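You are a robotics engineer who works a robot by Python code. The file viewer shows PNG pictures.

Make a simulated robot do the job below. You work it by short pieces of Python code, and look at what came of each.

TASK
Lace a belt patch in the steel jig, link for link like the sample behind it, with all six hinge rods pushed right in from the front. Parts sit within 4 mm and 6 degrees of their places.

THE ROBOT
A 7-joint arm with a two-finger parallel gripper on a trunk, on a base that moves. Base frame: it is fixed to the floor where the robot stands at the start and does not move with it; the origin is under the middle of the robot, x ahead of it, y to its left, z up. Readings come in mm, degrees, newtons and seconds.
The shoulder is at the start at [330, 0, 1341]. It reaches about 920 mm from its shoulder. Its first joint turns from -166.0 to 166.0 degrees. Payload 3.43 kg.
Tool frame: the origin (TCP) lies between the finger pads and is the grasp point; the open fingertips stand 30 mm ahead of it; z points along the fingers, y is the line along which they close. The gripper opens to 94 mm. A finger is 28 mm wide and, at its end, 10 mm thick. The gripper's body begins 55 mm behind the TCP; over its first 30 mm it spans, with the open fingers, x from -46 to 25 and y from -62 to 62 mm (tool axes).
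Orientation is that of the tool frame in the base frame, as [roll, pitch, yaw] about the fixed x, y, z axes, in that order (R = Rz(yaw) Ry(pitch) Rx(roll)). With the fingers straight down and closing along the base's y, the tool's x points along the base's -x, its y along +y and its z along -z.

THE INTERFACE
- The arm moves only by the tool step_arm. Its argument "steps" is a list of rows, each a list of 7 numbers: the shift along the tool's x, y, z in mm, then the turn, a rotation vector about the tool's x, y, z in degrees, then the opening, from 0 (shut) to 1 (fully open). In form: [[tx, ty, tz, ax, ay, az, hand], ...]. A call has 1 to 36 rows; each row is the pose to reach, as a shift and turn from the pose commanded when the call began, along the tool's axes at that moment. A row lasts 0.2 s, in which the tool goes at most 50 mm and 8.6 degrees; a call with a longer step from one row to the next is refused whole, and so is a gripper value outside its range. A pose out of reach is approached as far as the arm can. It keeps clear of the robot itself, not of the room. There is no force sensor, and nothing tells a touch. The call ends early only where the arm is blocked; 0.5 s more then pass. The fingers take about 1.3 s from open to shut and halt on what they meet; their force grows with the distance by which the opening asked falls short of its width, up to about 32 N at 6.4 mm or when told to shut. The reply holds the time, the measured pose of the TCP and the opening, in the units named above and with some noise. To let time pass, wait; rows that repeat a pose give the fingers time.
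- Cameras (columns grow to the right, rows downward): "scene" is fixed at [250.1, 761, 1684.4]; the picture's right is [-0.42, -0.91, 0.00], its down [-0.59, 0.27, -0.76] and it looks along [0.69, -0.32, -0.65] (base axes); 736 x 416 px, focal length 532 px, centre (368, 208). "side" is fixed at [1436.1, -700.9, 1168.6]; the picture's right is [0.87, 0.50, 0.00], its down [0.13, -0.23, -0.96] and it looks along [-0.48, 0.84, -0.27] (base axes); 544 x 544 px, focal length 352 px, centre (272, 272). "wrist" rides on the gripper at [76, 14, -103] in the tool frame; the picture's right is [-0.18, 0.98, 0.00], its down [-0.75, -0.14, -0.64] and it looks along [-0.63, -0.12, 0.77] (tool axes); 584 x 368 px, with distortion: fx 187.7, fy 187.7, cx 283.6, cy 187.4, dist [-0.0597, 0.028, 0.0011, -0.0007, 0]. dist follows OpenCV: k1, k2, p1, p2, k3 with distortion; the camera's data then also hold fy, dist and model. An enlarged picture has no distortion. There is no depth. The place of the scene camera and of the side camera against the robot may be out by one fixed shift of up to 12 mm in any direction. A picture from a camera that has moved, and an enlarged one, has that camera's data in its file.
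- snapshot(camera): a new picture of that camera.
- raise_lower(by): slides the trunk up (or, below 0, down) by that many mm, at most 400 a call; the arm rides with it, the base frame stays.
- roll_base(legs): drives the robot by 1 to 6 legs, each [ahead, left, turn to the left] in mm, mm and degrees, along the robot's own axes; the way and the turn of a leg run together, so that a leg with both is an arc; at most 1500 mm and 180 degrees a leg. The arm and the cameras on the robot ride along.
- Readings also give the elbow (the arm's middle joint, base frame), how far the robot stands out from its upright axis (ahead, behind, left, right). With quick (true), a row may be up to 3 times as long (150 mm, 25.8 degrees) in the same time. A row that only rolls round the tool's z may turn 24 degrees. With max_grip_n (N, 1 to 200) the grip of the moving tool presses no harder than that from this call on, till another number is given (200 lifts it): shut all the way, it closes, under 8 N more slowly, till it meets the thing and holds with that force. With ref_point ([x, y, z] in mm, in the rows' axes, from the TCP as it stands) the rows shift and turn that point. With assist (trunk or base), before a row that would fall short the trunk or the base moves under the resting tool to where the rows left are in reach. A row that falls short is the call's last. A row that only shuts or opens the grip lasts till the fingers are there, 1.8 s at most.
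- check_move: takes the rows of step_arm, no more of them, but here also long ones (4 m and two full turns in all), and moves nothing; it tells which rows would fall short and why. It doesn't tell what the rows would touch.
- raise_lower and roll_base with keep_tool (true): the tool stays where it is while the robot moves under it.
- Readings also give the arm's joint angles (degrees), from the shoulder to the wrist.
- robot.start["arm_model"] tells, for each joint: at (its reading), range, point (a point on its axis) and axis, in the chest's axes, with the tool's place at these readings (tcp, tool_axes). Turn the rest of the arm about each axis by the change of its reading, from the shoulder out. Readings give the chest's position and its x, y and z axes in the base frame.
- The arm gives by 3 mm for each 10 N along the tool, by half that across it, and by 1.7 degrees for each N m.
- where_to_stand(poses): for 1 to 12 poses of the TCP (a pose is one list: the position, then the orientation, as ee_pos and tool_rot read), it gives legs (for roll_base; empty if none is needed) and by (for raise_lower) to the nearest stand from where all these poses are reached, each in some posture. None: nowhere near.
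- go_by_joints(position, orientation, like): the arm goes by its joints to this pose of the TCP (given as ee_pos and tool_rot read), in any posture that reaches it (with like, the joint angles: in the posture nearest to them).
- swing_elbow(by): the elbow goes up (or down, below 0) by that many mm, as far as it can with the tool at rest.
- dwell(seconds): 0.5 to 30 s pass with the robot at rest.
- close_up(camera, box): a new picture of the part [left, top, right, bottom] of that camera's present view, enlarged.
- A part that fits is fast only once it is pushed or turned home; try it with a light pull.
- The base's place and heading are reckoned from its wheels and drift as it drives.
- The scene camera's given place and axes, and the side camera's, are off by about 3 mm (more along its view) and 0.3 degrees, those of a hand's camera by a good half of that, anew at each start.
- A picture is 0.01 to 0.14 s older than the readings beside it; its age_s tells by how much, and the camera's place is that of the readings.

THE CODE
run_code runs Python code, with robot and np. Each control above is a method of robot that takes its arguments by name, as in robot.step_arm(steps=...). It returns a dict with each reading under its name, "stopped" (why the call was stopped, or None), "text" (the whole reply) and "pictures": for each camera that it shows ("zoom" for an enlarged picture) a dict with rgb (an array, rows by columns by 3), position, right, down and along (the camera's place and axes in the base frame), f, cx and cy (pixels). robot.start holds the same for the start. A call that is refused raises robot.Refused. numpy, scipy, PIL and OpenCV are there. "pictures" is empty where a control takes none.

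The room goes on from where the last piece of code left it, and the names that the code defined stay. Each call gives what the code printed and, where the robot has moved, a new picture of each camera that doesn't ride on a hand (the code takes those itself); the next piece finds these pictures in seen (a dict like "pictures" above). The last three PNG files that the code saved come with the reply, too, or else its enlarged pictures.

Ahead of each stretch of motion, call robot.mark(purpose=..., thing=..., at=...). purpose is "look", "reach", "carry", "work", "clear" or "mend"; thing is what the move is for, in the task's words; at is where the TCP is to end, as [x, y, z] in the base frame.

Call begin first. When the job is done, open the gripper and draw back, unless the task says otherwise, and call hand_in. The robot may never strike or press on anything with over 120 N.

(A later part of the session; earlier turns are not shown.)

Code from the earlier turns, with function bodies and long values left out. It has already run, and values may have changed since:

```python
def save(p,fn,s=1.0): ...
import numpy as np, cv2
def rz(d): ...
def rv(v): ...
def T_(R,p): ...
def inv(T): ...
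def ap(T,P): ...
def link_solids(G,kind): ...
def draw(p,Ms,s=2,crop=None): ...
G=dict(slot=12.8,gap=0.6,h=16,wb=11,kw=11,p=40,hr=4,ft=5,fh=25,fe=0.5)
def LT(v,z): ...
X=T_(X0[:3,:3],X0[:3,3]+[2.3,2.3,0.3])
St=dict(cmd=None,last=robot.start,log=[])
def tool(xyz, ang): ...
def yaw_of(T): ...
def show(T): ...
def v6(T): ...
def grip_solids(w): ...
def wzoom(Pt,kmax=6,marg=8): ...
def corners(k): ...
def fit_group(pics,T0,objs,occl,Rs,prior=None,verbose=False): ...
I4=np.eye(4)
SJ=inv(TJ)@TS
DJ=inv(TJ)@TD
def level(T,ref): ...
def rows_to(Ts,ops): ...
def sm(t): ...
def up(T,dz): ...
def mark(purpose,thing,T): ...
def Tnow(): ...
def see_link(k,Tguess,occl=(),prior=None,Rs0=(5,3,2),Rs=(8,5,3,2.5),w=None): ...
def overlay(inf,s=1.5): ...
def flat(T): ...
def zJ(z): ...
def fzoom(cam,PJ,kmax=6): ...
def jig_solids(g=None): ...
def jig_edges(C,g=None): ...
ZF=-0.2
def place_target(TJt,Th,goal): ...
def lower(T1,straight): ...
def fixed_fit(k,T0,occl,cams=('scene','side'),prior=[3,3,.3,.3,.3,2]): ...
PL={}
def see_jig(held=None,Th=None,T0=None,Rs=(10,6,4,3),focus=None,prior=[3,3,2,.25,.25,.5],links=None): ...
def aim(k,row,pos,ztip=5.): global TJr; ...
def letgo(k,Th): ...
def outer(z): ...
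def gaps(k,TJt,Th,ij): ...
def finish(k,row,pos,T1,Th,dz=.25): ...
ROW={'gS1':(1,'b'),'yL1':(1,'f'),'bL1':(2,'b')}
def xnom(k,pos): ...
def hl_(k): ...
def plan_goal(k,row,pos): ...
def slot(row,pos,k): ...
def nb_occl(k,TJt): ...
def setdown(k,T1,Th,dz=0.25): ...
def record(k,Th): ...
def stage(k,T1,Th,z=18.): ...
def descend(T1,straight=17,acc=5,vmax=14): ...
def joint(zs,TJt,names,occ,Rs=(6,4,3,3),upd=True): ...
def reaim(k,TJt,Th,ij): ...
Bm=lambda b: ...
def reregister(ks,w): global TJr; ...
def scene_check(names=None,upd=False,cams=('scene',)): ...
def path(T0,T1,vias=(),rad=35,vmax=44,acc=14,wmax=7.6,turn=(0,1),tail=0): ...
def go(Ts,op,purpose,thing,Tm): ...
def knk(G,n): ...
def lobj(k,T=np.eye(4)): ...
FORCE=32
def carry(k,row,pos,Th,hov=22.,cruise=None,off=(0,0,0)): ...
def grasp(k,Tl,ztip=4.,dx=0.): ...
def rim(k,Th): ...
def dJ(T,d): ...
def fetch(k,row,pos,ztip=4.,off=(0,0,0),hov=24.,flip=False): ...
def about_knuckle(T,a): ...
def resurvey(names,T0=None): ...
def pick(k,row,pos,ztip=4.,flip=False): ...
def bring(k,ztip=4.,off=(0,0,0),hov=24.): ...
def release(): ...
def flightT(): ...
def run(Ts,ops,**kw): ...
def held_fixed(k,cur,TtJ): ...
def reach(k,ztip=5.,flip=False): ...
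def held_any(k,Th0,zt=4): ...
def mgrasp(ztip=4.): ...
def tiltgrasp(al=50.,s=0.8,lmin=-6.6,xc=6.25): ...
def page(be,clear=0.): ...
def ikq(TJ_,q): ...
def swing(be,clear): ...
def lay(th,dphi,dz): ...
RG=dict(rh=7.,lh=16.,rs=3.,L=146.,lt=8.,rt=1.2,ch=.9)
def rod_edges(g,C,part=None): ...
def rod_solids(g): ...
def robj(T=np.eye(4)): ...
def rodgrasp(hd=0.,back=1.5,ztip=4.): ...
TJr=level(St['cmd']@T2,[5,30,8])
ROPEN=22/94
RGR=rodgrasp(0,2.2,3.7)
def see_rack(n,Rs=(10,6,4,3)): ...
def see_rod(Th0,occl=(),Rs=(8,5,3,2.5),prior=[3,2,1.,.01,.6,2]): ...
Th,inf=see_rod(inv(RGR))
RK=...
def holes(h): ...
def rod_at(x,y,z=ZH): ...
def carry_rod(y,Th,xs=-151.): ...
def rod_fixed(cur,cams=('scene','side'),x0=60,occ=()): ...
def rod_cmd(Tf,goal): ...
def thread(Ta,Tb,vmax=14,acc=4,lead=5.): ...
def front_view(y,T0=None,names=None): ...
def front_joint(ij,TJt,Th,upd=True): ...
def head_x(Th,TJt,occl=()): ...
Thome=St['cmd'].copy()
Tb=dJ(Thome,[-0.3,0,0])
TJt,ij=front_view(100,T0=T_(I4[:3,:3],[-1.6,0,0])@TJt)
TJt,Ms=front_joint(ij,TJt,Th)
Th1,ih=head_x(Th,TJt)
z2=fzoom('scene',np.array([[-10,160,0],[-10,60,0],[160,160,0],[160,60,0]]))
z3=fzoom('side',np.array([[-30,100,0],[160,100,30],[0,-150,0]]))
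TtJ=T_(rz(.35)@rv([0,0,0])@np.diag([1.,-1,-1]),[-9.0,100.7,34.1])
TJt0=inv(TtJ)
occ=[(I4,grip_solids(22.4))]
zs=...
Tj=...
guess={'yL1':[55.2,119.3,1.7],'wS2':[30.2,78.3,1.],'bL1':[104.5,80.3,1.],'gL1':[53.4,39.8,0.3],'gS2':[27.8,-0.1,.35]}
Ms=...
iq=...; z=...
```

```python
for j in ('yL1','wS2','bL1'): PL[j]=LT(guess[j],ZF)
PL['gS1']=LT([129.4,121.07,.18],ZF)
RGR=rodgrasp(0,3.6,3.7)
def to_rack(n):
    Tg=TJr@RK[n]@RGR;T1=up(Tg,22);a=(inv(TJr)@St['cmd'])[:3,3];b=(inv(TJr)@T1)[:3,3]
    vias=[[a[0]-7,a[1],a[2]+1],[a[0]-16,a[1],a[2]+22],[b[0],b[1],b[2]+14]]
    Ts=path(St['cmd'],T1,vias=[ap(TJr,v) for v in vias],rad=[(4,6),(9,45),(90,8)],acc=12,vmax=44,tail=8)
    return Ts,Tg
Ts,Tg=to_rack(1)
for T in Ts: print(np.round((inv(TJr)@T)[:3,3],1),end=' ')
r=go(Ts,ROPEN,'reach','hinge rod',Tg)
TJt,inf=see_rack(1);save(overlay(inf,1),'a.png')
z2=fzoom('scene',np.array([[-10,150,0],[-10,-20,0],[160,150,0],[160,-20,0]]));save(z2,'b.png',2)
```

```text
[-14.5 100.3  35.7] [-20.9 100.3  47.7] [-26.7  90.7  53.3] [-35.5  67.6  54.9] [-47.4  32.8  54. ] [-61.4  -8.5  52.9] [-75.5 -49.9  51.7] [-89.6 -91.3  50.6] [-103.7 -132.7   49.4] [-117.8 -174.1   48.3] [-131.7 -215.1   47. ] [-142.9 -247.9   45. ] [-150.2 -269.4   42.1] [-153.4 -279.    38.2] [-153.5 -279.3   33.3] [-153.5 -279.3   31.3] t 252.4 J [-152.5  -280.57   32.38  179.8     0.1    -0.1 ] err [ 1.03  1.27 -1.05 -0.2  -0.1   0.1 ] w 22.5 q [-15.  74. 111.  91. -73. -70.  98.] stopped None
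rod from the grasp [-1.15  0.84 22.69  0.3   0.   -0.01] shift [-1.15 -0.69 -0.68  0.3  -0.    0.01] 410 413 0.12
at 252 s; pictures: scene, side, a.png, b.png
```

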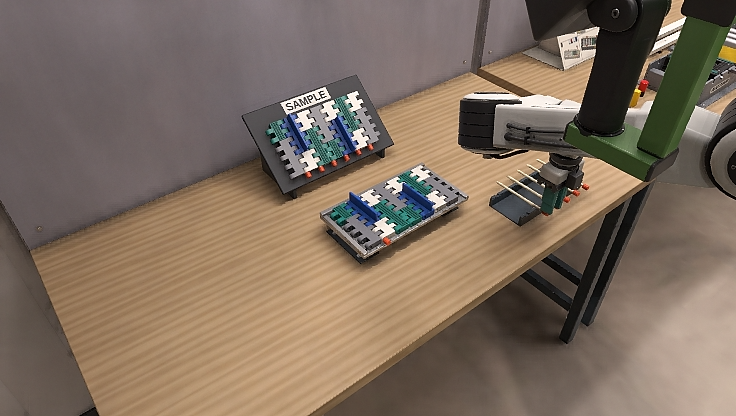

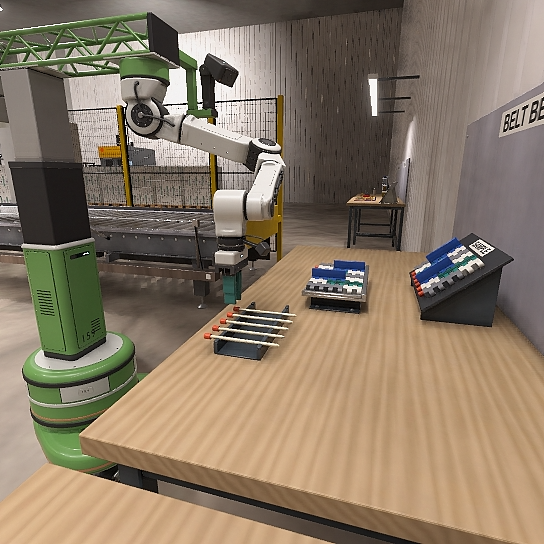

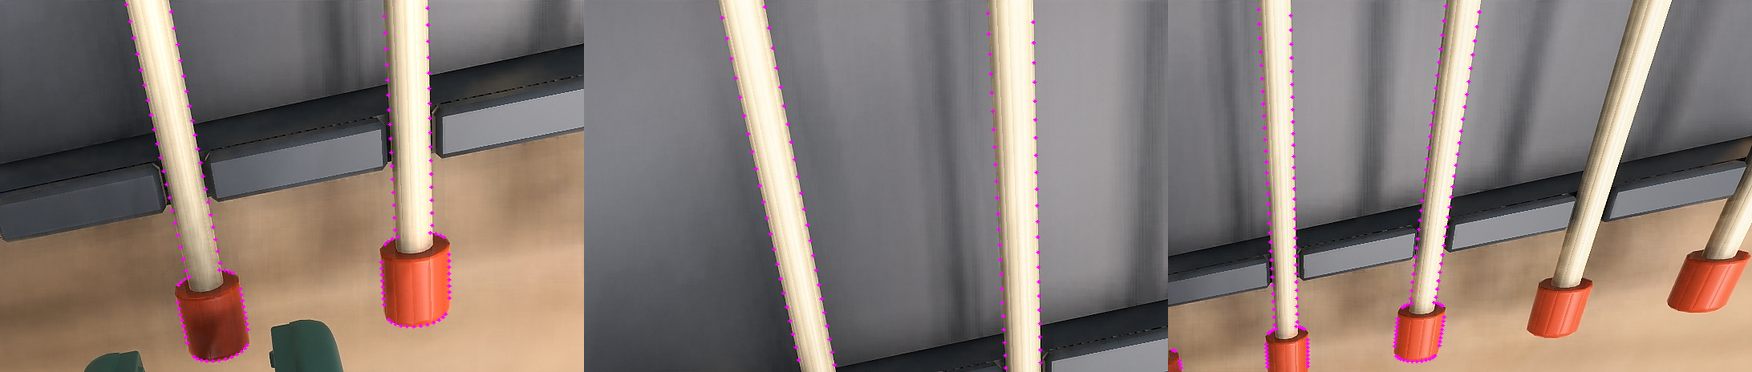

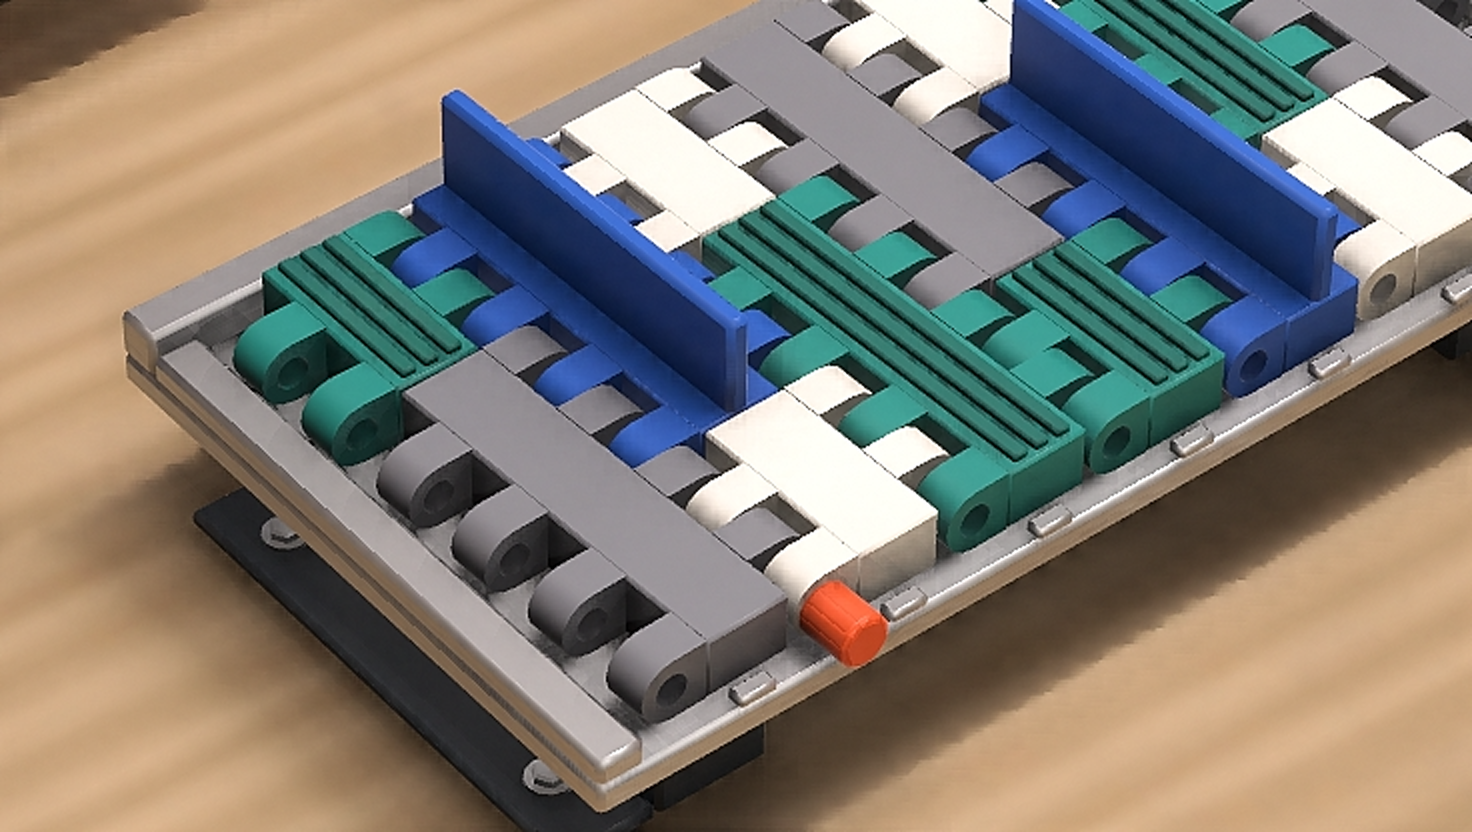

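```python
RIN={}
def head_edges(C):
    P,Tn,W=rod_edges(RG,C);m=P[:,0]<0.5;return P[m],Tn[m],W[m]
def patch_survey(names=None,upd=True,Rs=(8,5,3,2.5),occ=(),pics=None,passes=2):
    zs=pics or [fzoom('scene',np.array([[-12,y+75,0],[-12,y-75,0],[160,y+75,20],[160,y-75,20]])) for y in (85,0,-85)]
    P={j:PL[j].copy() for j in PL};Ms=[];out={}
    for it in range(passes):
        Ms=[]
        for j in names or PL:
            oc=list(occ)+[(P[m],link_solids(G,m)) for m in P if m!=j and abs(P[m][1,3]-P[j][1,3])<130]+[(I4,jig_solids())]+[(T,rod_solids(RG)) for T in RIN.values()]
            T,iq=fit_group([(z,SJ) for z in zs],P[j],[lobj(j)],oc,Rs if it==0 else Rs[2:],prior=[2,2,.01,.01,.01,2]);P[j]=LT(show(T)[[0,1,5]],ZF);Ms+=iq['Ms'];out[j]=iq
    for j in sorted(names or PL,key=lambda j:(ROW[j][0],ROW[j][1])):
        print(j,ROW[j],show(P[j])[[0,1,5]],'was',show(PL[j])[[0,1,5]],out[j]['n'],out[j]['e'])
        if upd: PL[j]=P[j]
    for h in sorted(RIN):
        x,y,j=holes(h)[0];face=ap(PL[j],[-(49.3 if j[1]=='L' else 24.3),20,7.9]);yb=holes(h)[-1][1]
        T0=T_(rz(np.degrees((yb-y)/140)),[face[0],face[1],7.2])
        T,iq=fit_group([(z,SJ) for z in zs],T0,[(I4,head_edges,rod_solids(RG))],list(occ),(8,5,3,2.5),prior=[3,2,.02,.01,.01,.01]);RIN[h]=T;Ms+=iq['Ms']
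        print('rod',h,show(T)[:3],'face',face,'gap',round(face[0]-T[0,3],2),iq['n'],iq['e'])
    return dict(Ms=Ms,zs=zs)
RIN[1]=rod_at(6,97.3,7.2)
PL['gL1']=LT([54.0,39.6,1.2],ZF);PL['gS2']=LT([28.3,-1.3,.3],ZF)
iv=patch_survey()
save(draw(iv['zs'][0],[m[3] for m in iv['Ms'] if m[0] is iv['zs'][0]],2.2),'a.png')
for h in range(2,7): print(h,[(round(x),float(round(y,1))) for x,y,j in holes(h)])
```

```text
gS1 (1, 'b') [129.34 121.06   0.17] was [129.4  121.07   0.18] 346 0.28
yL1 (1, 'f') [ 54.74 118.8    1.92] was [ 54.99 118.47   1.93] 715 0.25
bL1 (2, 'b') [104.3   80.22   0.98] was [104.62  80.42   1.04] 489 0.3
wS2 (2, 'f') [30.1  77.88  0.97] was [30.26 77.64  0.95] 354 0.33
wS1 (3, 'b') [128.92  40.12   0.92] was [128.79  40.2    0.75] 285 0.3
gL1 (3, 'f') [54.68 38.37  1.45] was [54.  39.6  1.2] 677 0.32
yL3 (4, 'b') [104.03   0.06   0.68] was [103.86   0.43   0.29] 546 0.24
gS2 (4, 'f') [29.3  -1.48  1.12] was [28.3 -1.3  0.3] 428 0.29
wS4 (5, 'b') [129.   -40.58  -0.18] was [129.01 -40.84   0.18] 249 0.28
bL2 (5, 'f') [ 54.3  -40.     1.26] was [ 54.03 -39.52   0.59] 537 0.31
gL2 (6, 'b') [104.3  -79.72  -0.28] was [104.34 -79.89  -0.04] 408 0.32
wS3 (6, 'f') [ 29.96 -79.98   0.4 ] was [ 29.9  -79.93   0.16] 363 0.31
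wS5 (7, 'b') [ 128.59 -120.19    0.37] was [ 128.71 -120.33    0.46] 241 0.26
yL2 (7, 'f') [  53.97 -118.91    0.21] was [  54.   -119.16   -0.02] 631 0.22
rod 1 [ 5.64 97.53  7.2 ] face [ 5.47 97.46  7.7 ] gap -0.18 80 0.18
2 [(10, 57.3), (24, 57.8), (35, 57.9), (49, 58.2), (60, 58.5), (73, 59.7), (85, 59.2), (98, 60.1), (110, 59.8), (123, 60.5), (135, 60.2), (148, 61.0)]
3 [(10, 18.1), (24, 17.6), (35, 18.6), (49, 18.2), (60, 19.5), (74, 18.9), (85, 19.8), (99, 19.5), (110, 20.1), (123, 20.0), (135, 20.4), (148, 20.4)]
4 [(10, -21.0), (23, -21.6), (35, -20.4), (48, -21.1), (60, -19.9), (73, -20.3), (85, -19.3), (98, -20.0), (110, -20.5), (123, -19.7), (135, -20.6), (148, -19.4)]
5 [(11, -60.1), (24, -60.7), (36, -59.9), (48, -60.1), (61, -59.5), (73, -59.6), (86, -59.6), (98, -59.0), (111, -59.7), (123, -60.6), (136, -59.9), (148, -60.6)]
6 [(10, -99.1), (24, -100.0), (35, -99.0), (49, -99.9), (60, -98.9), (73, -99.6), (85, -98.8), (98, -99.7), (110, -100.3), (123, -99.8), (135, -100.1), (148, -99.9)]
at 252 s; pictures: a.png
```

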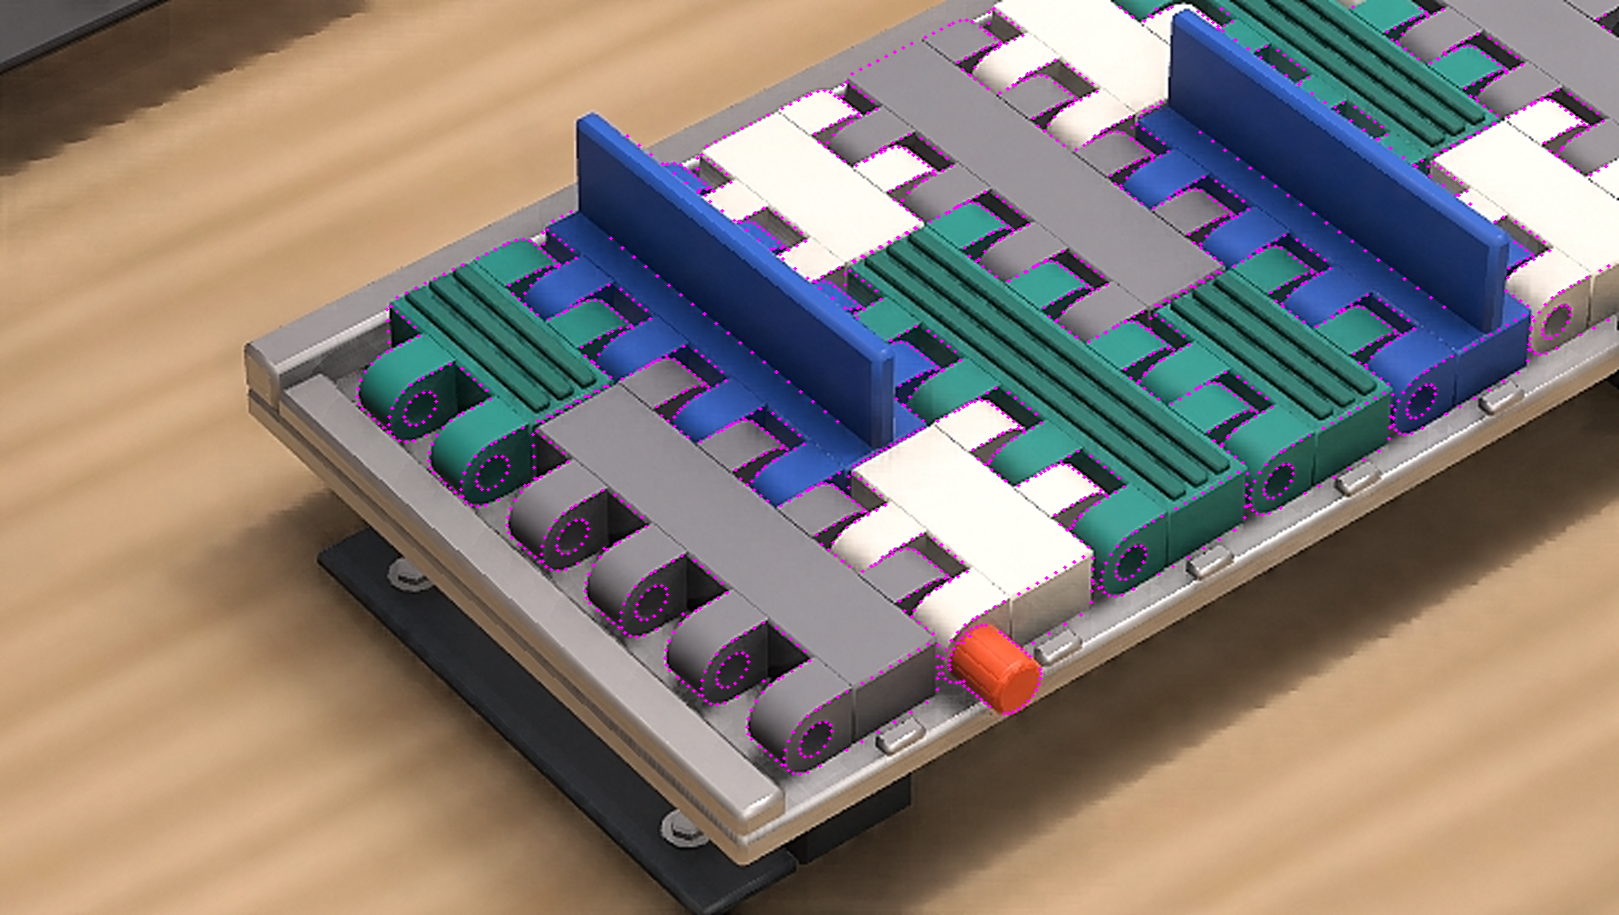

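```python
def grip_rod(n,TJt):
    Tg=St['cmd']@TJt@RK[n]@RGR;Tg=tool(Tg[:3,3],yaw_of(St['cmd']))
    Ts=path(St['cmd'],Tg,acc=4,vmax=10)
    mark('reach','hinge rod',Tg)
    r=run(Ts+[Tg],[ROPEN]*len(Ts)+[0.],max_grip_n=FORCE)
    Th,inf=see_rod(inv(RGR),prior=[3,2,.03,.01,.03,2]);print('in hand',v6(RGR@Th),inf['n'],inf['e'])
    if not 10.5<r['grip_width']<12.5 or np.abs(v6(RGR@Th)).max()>1.6: save(overlay(inf,1.5),'a.png');raise RuntimeError('grip is off')
    return Th
def hole_line(h):
    H=np.array([p[:2] for p in holes(h)]);b,a=np.polyfit(H[:,0],H[:,1],1);return a,b
def on_line(x,a,b,z=7.75): return T_(rz(np.degrees(np.arctan(b))),[x,a+b*x,z])
def carry_rod(goal,Th):
    T0=St['cmd'];T1=flat(TJr@goal@inv(Th));a=(inv(TJr)@T0)[:3,3];b=(inv(TJr)@T1)[:3,3]
    vias=[[a[0],a[1],a[2]+17],[b[0]-8,a[1]+45,b[2]+1],[b[0]-8,b[1]-22,b[2]]]
    Ts=path(T0,T1,vias=[ap(TJr,v) for v in vias],rad=[(8,22),(22,40),(40,14)],turn=(30,20),acc=8,vmax=36,tail=8)
    return Ts,T1
def rod_fixed(cur,Th,cams=('scene','side'),prior=[3,3,3,.01,2,2]):
    zs=[(fzoom(c,ap(cur,[[0,0,-8],[0,0,8],[160,0,-8],[160,0,8]])),SJ if c=='scene' else DJ) for c in cams]
    oc=[(cur@inv(Th),grip_solids(11.4)),(I4,jig_solids())]+[(PL[j],link_solids(G,j)) for j in PL]+[(T,rod_solids(RG)) for T in RIN.values()]
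    T,i=fit_group(zs,cur,[robj()],oc,[10,6,4,3,2.5],prior=prior);i['zs']=[z for z,_ in zs];return T,i
Th=grip_rod(1,TJt)
a,b=hole_line(2);print(a,b)
goal=on_line(-151,a,b,8.0)
Ts,T1=carry_rod(goal,Th);r=go(Ts,0.,'carry','hinge rod',T1)
Th2,inf=see_rod(Th,prior=[3,2,.01,.01,.01,2]);print('in hand',v6(RGR@Th2),inf['n'],inf['e'])
cur=inv(TJr)@St['cmd']@Th2
Tf,i=rod_fixed(cur,Th2);print('expected',show(cur),'rod',show(Tf),'tip',ap(Tf,[147,0,0]),i['n'],i['nv'],i['e'])
for n_,z in zip('ab',i['zs']): save(draw(z,[m[3] for m in i['Ms'] if m[0] is z],1.6),n_+'.png')
```

```text
t 254.3 J [-153.68 -281.63    8.58  179.9     0.1    -0.1 ] err [ 0.99  1.49  0.06 -0.1  -0.1   0.1 ] w 11.5 q [-15.  72. 112.  89. -71. -68.  99.] stopped None
in hand [-0.31 -0.13  0.    0.   -0.    0.33] 74 0.14
57.07916254128851 0.026440674051008483
t 258.0 J [-169.06   51.63   33.98  180.      0.3     0.9 ] err [-0.8   1.21  0.31  0.   -0.3   0.28] w 11.5 q [-64.  83. 123. 106. -72. -61. 131.] stopped None
in hand [-0.15 -0.07  0.    0.   -0.   -0.07] 76 0.77
expected [-150.84   53.14    8.      0.     -0.      1.11] rod [-150.66   53.16    8.94    0.      0.3     1.31] tip [-3.7  56.52  8.18] 190 217 0.17
at 258 s; pictures: scene, side, a.png, b.png
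```

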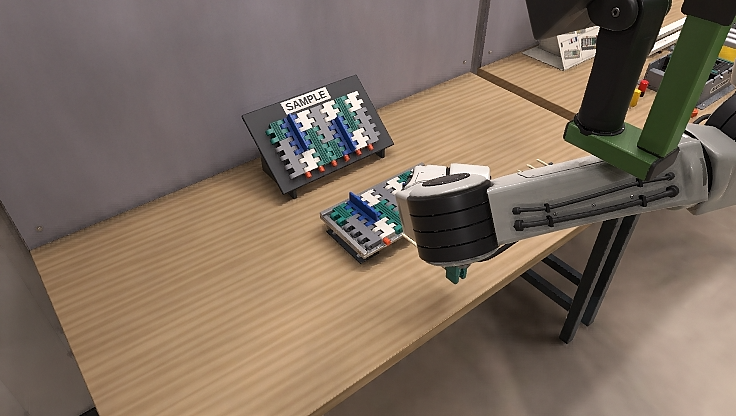

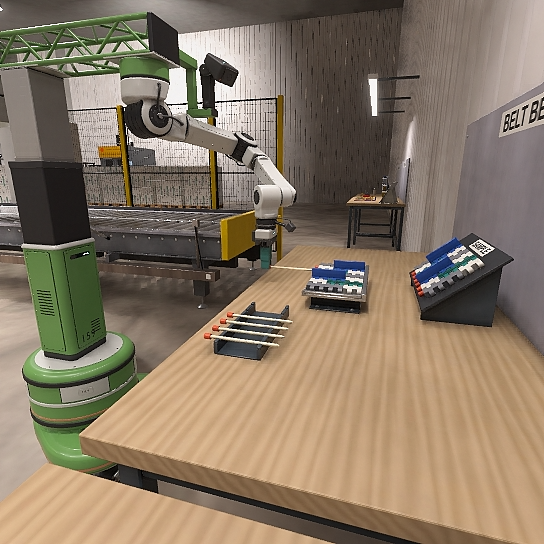

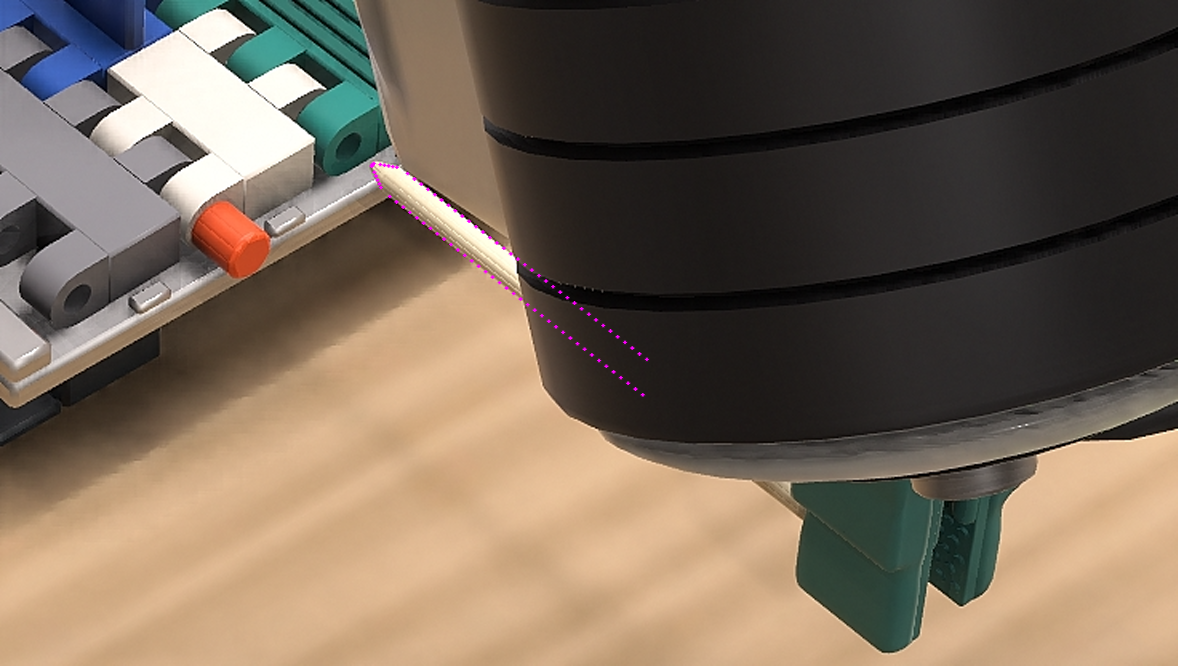

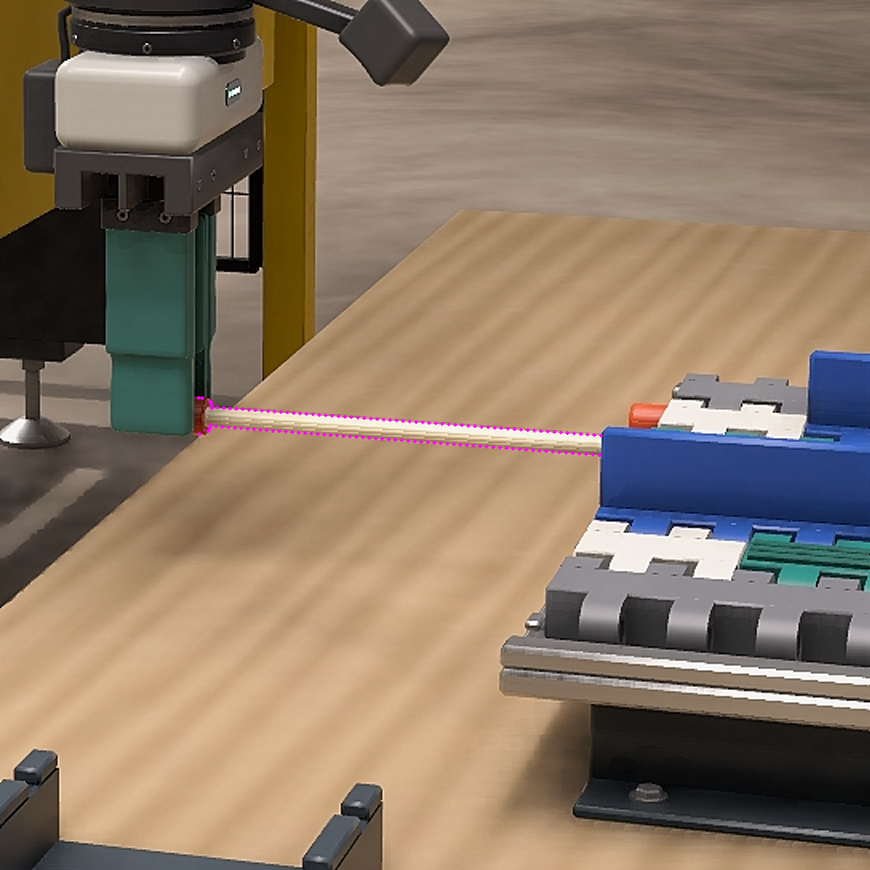

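```python
def thread_rows(Tf,a,b,x_end,y_end,blend=45.,z=7.8,kp=.5,vmax=13):
    "rows that thread the rod (measured pose Tf) along the line y=a+b*x and end with the shoulder at x_end,y_end"
    p=show(Tf);Tm=T_(rz(p[5])@rv([0,p[4]*kp,0]),Tf[:3,3])
    xs=[T[0,3] for T in path(T_(I4[:3,:3],[Tf[0,3],0,0]),T_(I4[:3,:3],[x_end,0,0]),acc=3,vmax=vmax)]
    dy=y_end-(a+b*x_end);Ts=[]
    for x in xs:
        u=float(sm(np.clip((x-(x_end-blend))/blend,0,1)))*dy
        g=T_(rz(np.degrees(np.arctan(b-u/147))),[x,a+b*x+u,z]);Ts.append(rod_cmd(Tm,g))
    return Ts,g
def face_of(h):
    j=holes(h)[0][2];return ap(PL[j],[-(49.3 if j[1]=='L' else 24.3),20,7.9])
def look_home(h,Th,T0=None):
    y=140-40*h
    TJt,ij=front_view(y,T0=T0)
    occ=[(I4,grip_solids(St['last']['grip_width'])),(Th,rod_solids(RG))]
    TJt,Ms=joint(ij['zs'],TJt,ij['names'],occ,Rs=(12,8,5,3))
    Th1,ih=head_x(Th,TJt);cur=inv(TJt)@Th1
    print('head in hand',v6(RGR@Th1)[:3],'rod in J',show(cur),'face',face_of(h),'by cmd',show(inv(TJr)@St['cmd']@Th1)[:3])
    save(np.hstack([draw(z,[m[2] for m in Ms if m[0] is z],1) for z in ij['zs']]),'a.png');save(ih['zs'][0],'b.png',1.6)
    return TJt,cur
Ts,g=thread_rows(Tf,a,b,face_of(2)[0]-4.5,60.2)
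r=go(Ts,0.,'work','hinge rod',Ts[-1])
for j,d in (('yL1',[0,1.5,-1.2]),('wS2',[0,1.8,-.8]),('gL1',[0,1.5,-1.1]),('bL1',[0,.6,-.7])):
    p=show(PL[j])[[0,1,5]]+d;PL[j]=LT(p,ZF)
TJt,cur=look_home(2,Th2)
```

```text
t 261.6 J [-16.75  59.03  33.28 179.9   -0.1    0.4 ] err [ 0.56  1.18 -0.17 -0.1  -0.05 -0.23] w 11.5 q [-50.  78. 114.  75. -84. -64. 151.] stopped None
joint e 0.22 jig pts 11 frame change [-0.3  -0.38  0.22 -0.21  0.02 -0.15]
   yL1 [ 54.94 120.     0.23] change [ 0.21 -0.3  -0.49] 122
   bL1 [104.46  80.7    0.53] change [ 0.16 -0.13  0.25] 71
   wS2 [30.07 80.12  0.53] change [-0.03  0.44  0.36] 289
   gL1 [54.93 40.4   0.52] change [0.25 0.53 0.16] 320
   yL3 [104.19  -0.46   0.72] change [ 0.16 -0.52  0.04] 22
   gS2 [29.27 -1.96  0.95] change [-0.02 -0.47 -0.17] 127
head in hand [-0.14 -0.08 -0.  ] rod in J [-0.19 60.11  7.01 -0.24  0.02  0.35] face [ 5.45 59.95  7.7 ] by cmd [ 0.22 60.18  6.86]
at 262 s; pictures: scene, side, a.png, b.png
```

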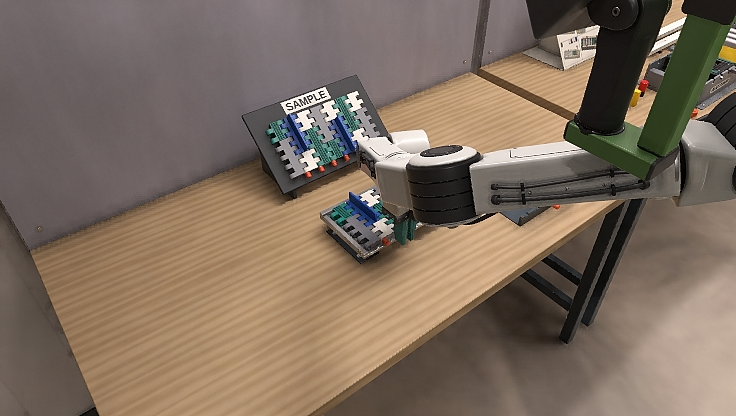

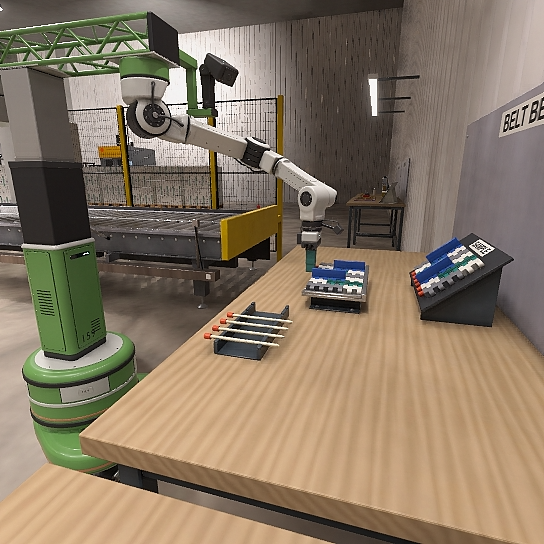

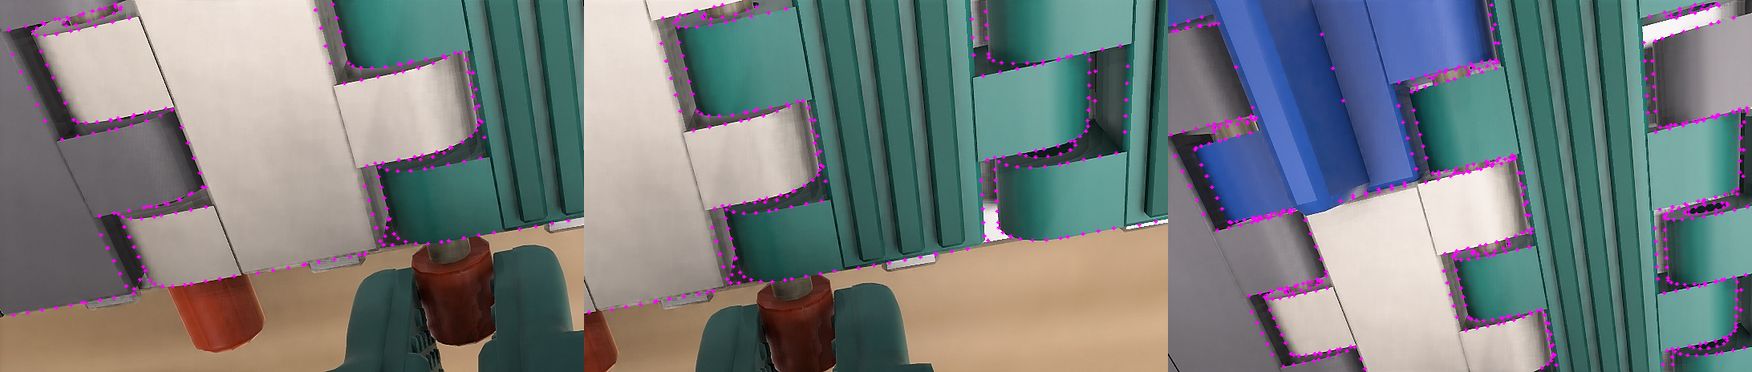

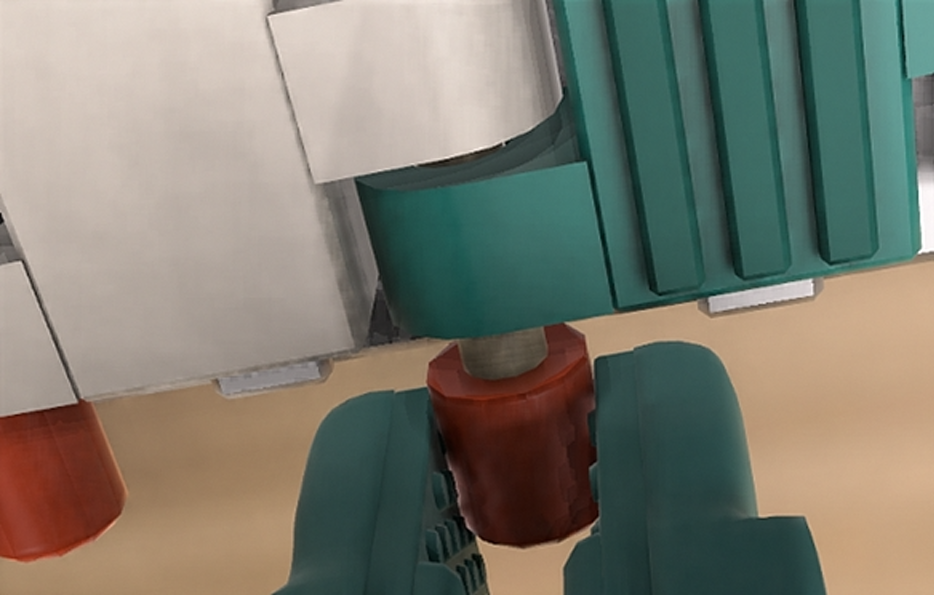

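```python
def press(h,cur,over=.7,dy=0.,dz=0.):
    d=face_of(h)[0]-cur[0,3]+over;Tb=dJ(St['cmd'],[d,dy,dz])
    mark('work','hinge rod',Tb);run(path(St['cmd'],Tb,acc=2,vmax=4),0.);return d
d=press(2,cur,.7,0.1,0.3)
TJt,cur=look_home(2,Th2,T0=T_(I4[:3,:3],[-d+.6,0,0])@TJt)
```

```text
t 262.8 J [ -9.68  60.61  33.18 179.9   -0.1    0.4 ] err [ 1.3  -0.3   0.23 -0.1  -0.05 -0.23] w 11.5 q [-49.  79. 114.  74. -85. -64. 152.] stopped None
joint e 0.26 jig pts 1 frame change [-0.07 -0.1   0.26 -0.12  0.13  0.01]
   yL1 [ 54.96 119.23   0.51] change [ 0.02 -0.76  0.28] 111
   bL1 [104.5   80.84   0.61] change [0.04 0.15 0.08] 95
   wS2 [30.08 80.15  0.61] change [0.01 0.03 0.07] 279
   gL1 [55.14 40.43  0.2 ] change [ 0.21  0.03 -0.32] 316
   yL3 [104.22  -0.51   0.7 ] change [ 0.03 -0.05 -0.02] 40
   gS2 [29.27 -1.99  0.88] change [-0.   -0.04 -0.07] 124
head in hand [-0.13 -0.08  0.  ] rod in J [ 6.14 60.51  7.28 -0.18  0.08  0.37] face [ 5.77 60.26  7.7 ] by cmd [ 6.57 60.28  7.16]
at 263 s; pictures: scene, side, a.png, b.png
```

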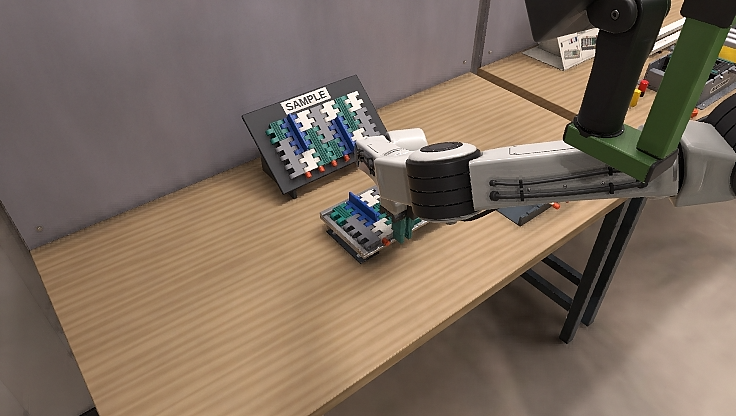

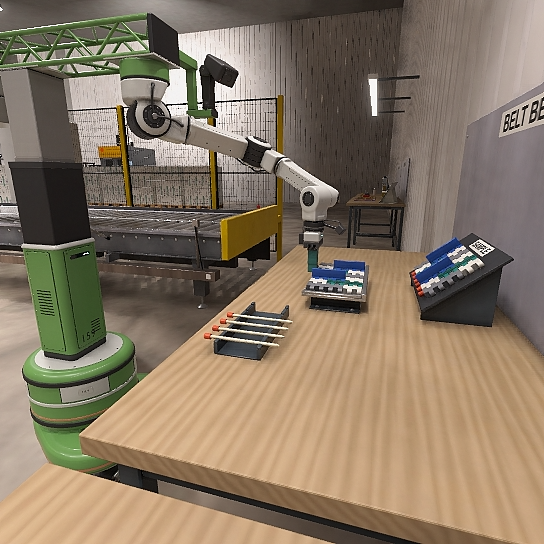

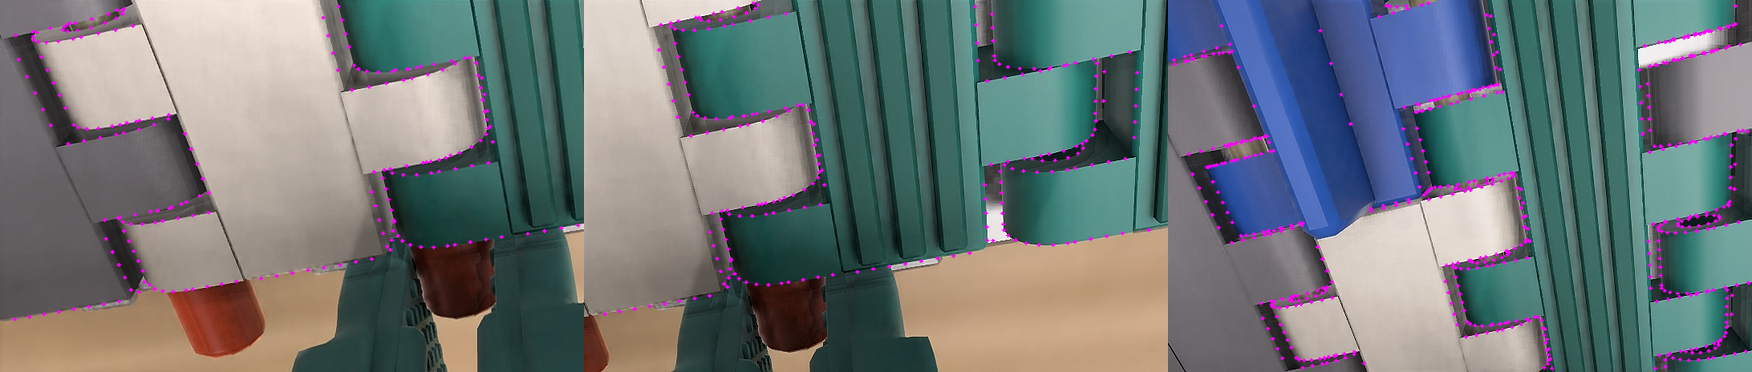

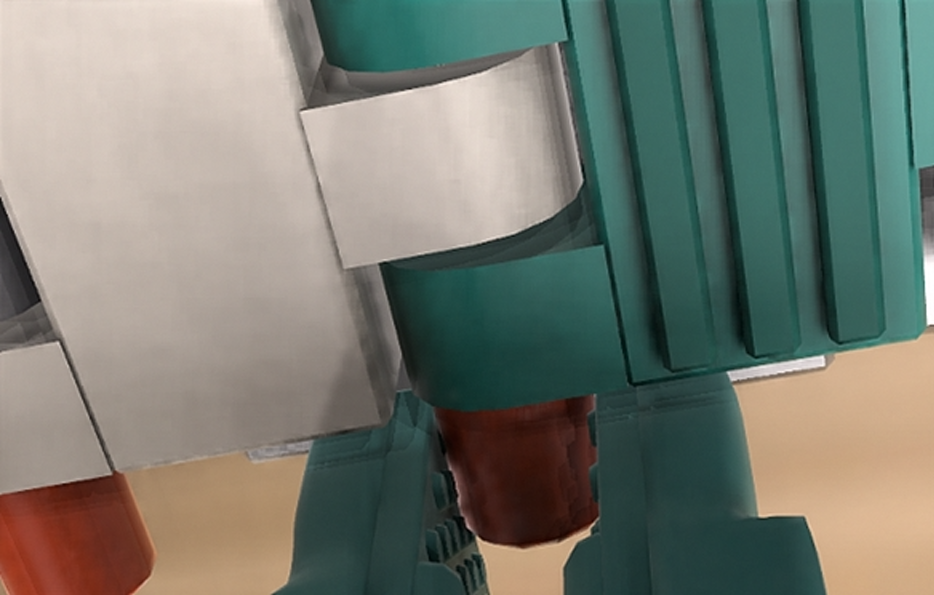

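```python
def next_rod(h):
    "let go of the rod in hinge h and go to rack place h"
    mark('clear','hinge rod',St['cmd']);r=run([St['cmd']],[ROPEN])
    if r['grip_width']<19: r=robot.dwell(seconds=.5);St['last']=r;print('w',r['grip_width'])
    f=face_of(h);RIN[h]=rod_at(f[0],f[1],7.2)
    Ts,Tg=to_rack(h);go(Ts,ROPEN,'reach','hinge rod',Tg)
    TJt,inf=see_rack(h);save(overlay(inf,1),'a.png')
    iv=patch_survey()
    save(draw(iv['zs'][1],[],2.2),'b.png')
    print(h+1,[(round(x),float(round(y,1))) for x,y,j in holes(h+1)])
    return TJt
PL['yL1']=LT([54.95,120.3,.5],ZF)
TJt=next_rod(2)
```

```text
t 263.6 J [ -9.31  60.83  33.28 179.9   -0.1    0.4 ] err [ 1.66 -0.52  0.13 -0.1  -0.05 -0.23] w 22.5 q [-49.  79. 114.  74. -85. -64. 152.] stopped None
t 267.0 J [-153.17 -320.74   32.18 -179.9     0.      0.  ] err [ 0.37  1.54 -0.85  0.1  -0.   -0.  ] w 22.5 q [ -9.  73. 108.  86. -73. -71.  98.] stopped None
rod from the grasp [-1.02  0.59 22.9   0.08 -0.06  0.02] shift [-1.04 -0.55 -0.92  0.08  0.06 -0.02] 409 413 0.12
gS1 (1, 'b') [129.35 121.07   0.19] was [129.34 121.06   0.17] 345 0.27
yL1 (1, 'f') [ 54.86 119.9    0.63] was [ 54.95 120.3    0.5 ] 699 0.23
bL1 (2, 'b') [104.31  81.41   0.56] was [104.5   80.84   0.61] 467 0.34
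wS2 (2, 'f') [30.14 80.64  0.63] was [30.08 80.15  0.61] 338 0.31
wS1 (3, 'b') [129.36  41.81  -0.19] was [128.92  40.12   0.92] 285 0.3
gL1 (3, 'f') [55.17 41.16 -0.17] was [55.14 40.43  0.2 ] 688 0.31
yL3 (4, 'b') [104.11   0.02   0.63] was [104.22  -0.51   0.7 ] 560 0.27
gS2 (4, 'f') [29.39 -1.44  0.99] was [29.27 -1.99  0.88] 447 0.32
wS4 (5, 'b') [129.   -40.58  -0.18] was [129.   -40.58  -0.18] 249 0.27
bL2 (5, 'f') [ 54.3  -40.     1.26] was [ 54.3  -40.     1.26] 539 0.32
gL2 (6, 'b') [104.3  -79.71  -0.27] was [104.3  -79.72  -0.28] 408 0.33
wS3 (6, 'f') [ 29.96 -80.05   0.34] was [ 29.96 -79.98   0.4 ] 358 0.32
wS5 (7, 'b') [ 128.59 -120.19    0.37] was [ 128.59 -120.19    0.37] 241 0.26
yL2 (7, 'f') [  53.98 -118.92    0.21] was [  53.97 -118.91    0.21] 626 0.22
rod 1 [  5.64 100.14   7.2 ] face [  5.62 100.37   7.7 ] gap -0.02 76 0.15
rod 2 [ 6.19 60.9   7.2 ] face [ 5.92 61.3   7.7 ] gap -0.26 80 0.12
3 [(10, 18.2), (24, 21.2), (35, 18.7), (49, 21.2), (60, 19.5), (74, 21.1), (85, 19.8), (99, 21.0), (110, 20.1), (123, 21.8), (135, 20.4), (148, 21.7)]
at 267 s; pictures: scene, side, a.png, b.png
```

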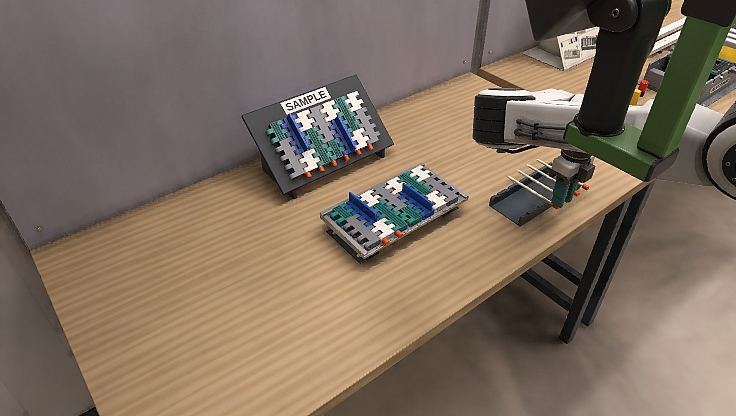

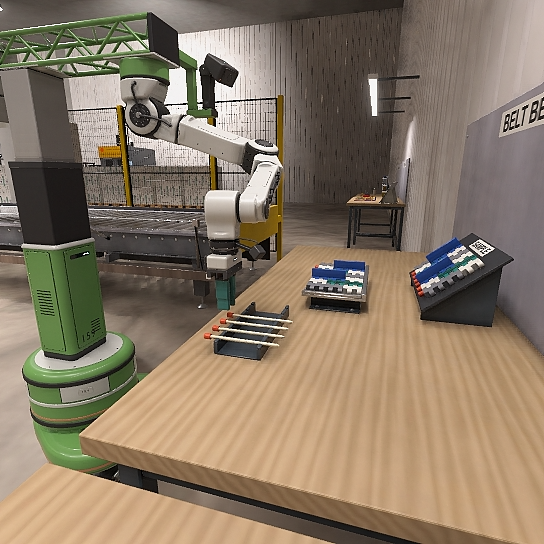

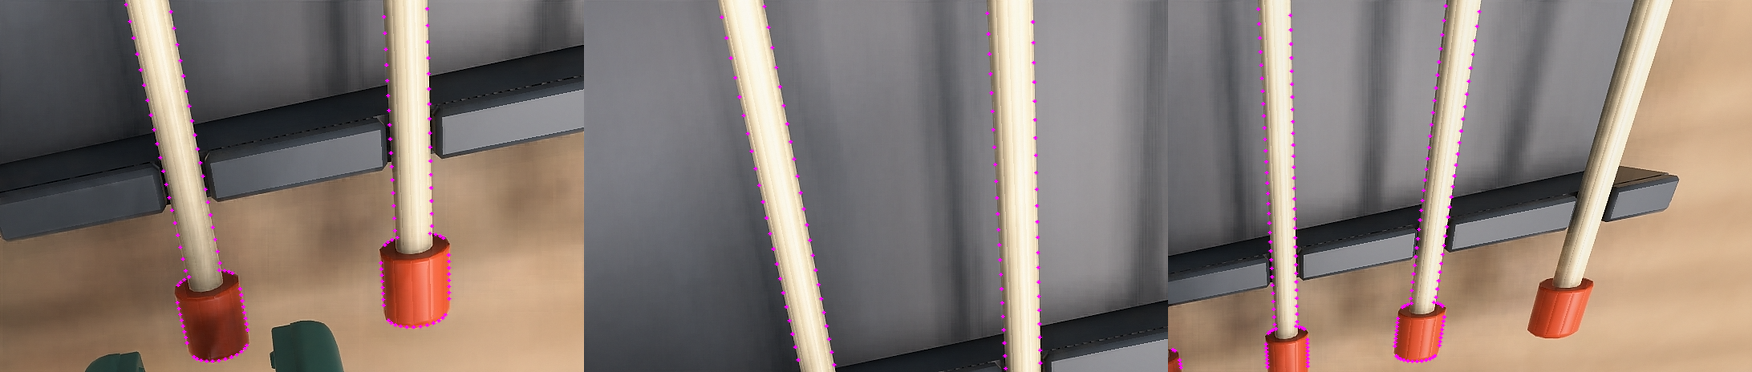

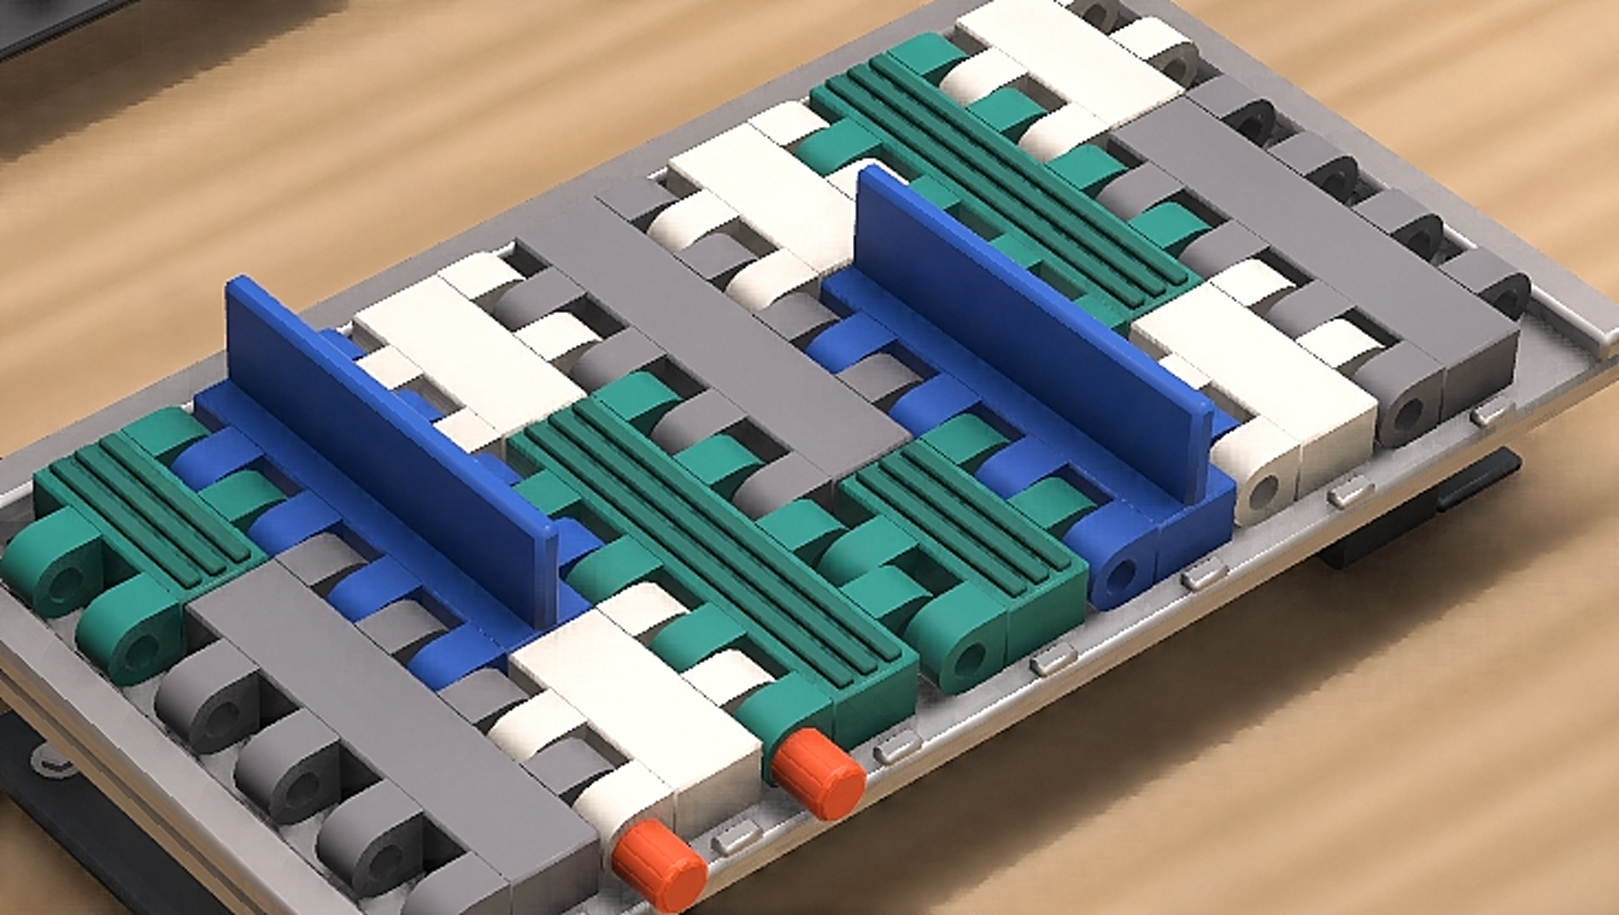

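```python
def fetch_rod(n,TJt,goal):
    Th=grip_rod(n,TJt)
    Ts,T1=carry_rod(goal,Th);r=go(Ts,0.,'carry','hinge rod',T1)
    Th2,inf=see_rod(Th,prior=[3,2,.01,.01,.01,2]);print('in hand',v6(RGR@Th2),inf['n'],inf['e'])
    cur=inv(TJr)@St['cmd']@Th2
    Tf,i=rod_fixed(cur,Th2);print('expected',show(cur),'rod',show(Tf),'tip',ap(Tf,[147,0,0]),i['n'],i['nv'],i['e'])
    for n_,z in zip('ab',i['zs']): save(draw(z,[m[3] for m in i['Ms'] if m[0] is z],1.6),n_+'.png')
    save(overlay(inf,1.2),'c.png')
    return Th2,cur,Tf,i
Th2,cur,Tf,i=fetch_rod(2,TJt,on_line(-151,19.1,0,7.4))
```

```text
t 269.3 J [-152.71 -319.72    9.28 -179.9     0.      0.  ] err [ 1.84 -0.06 -0.85  0.1  -0.   -0.  ] w 11.4 q [ -9.  71. 109.  84. -72. -70.  99.] stopped None
in hand [-0.81 -0.2   0.   -0.   -0.   -0.17] 75 0.06
t 273.1 J [-167.98   18.65   33.08 -179.9     0.      0.  ] err [-0.19  0.6   0.62  0.1   0.    0.17] w 11.4 q [-59.  83. 124. 107. -71. -60. 125.] stopped None
in hand [-0.74 -0.13  0.    0.    0.   -0.54] 76 0.68
expected [-150.93   19.17    7.4     0.      0.     -0.37] rod [-150.21   19.33    7.7    -0.     -0.01   -0.1 ] tip [-3.21 19.07  7.71] 203 243 0.12
at 273 s; pictures: scene, side, a.png, b.png, c.png
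```

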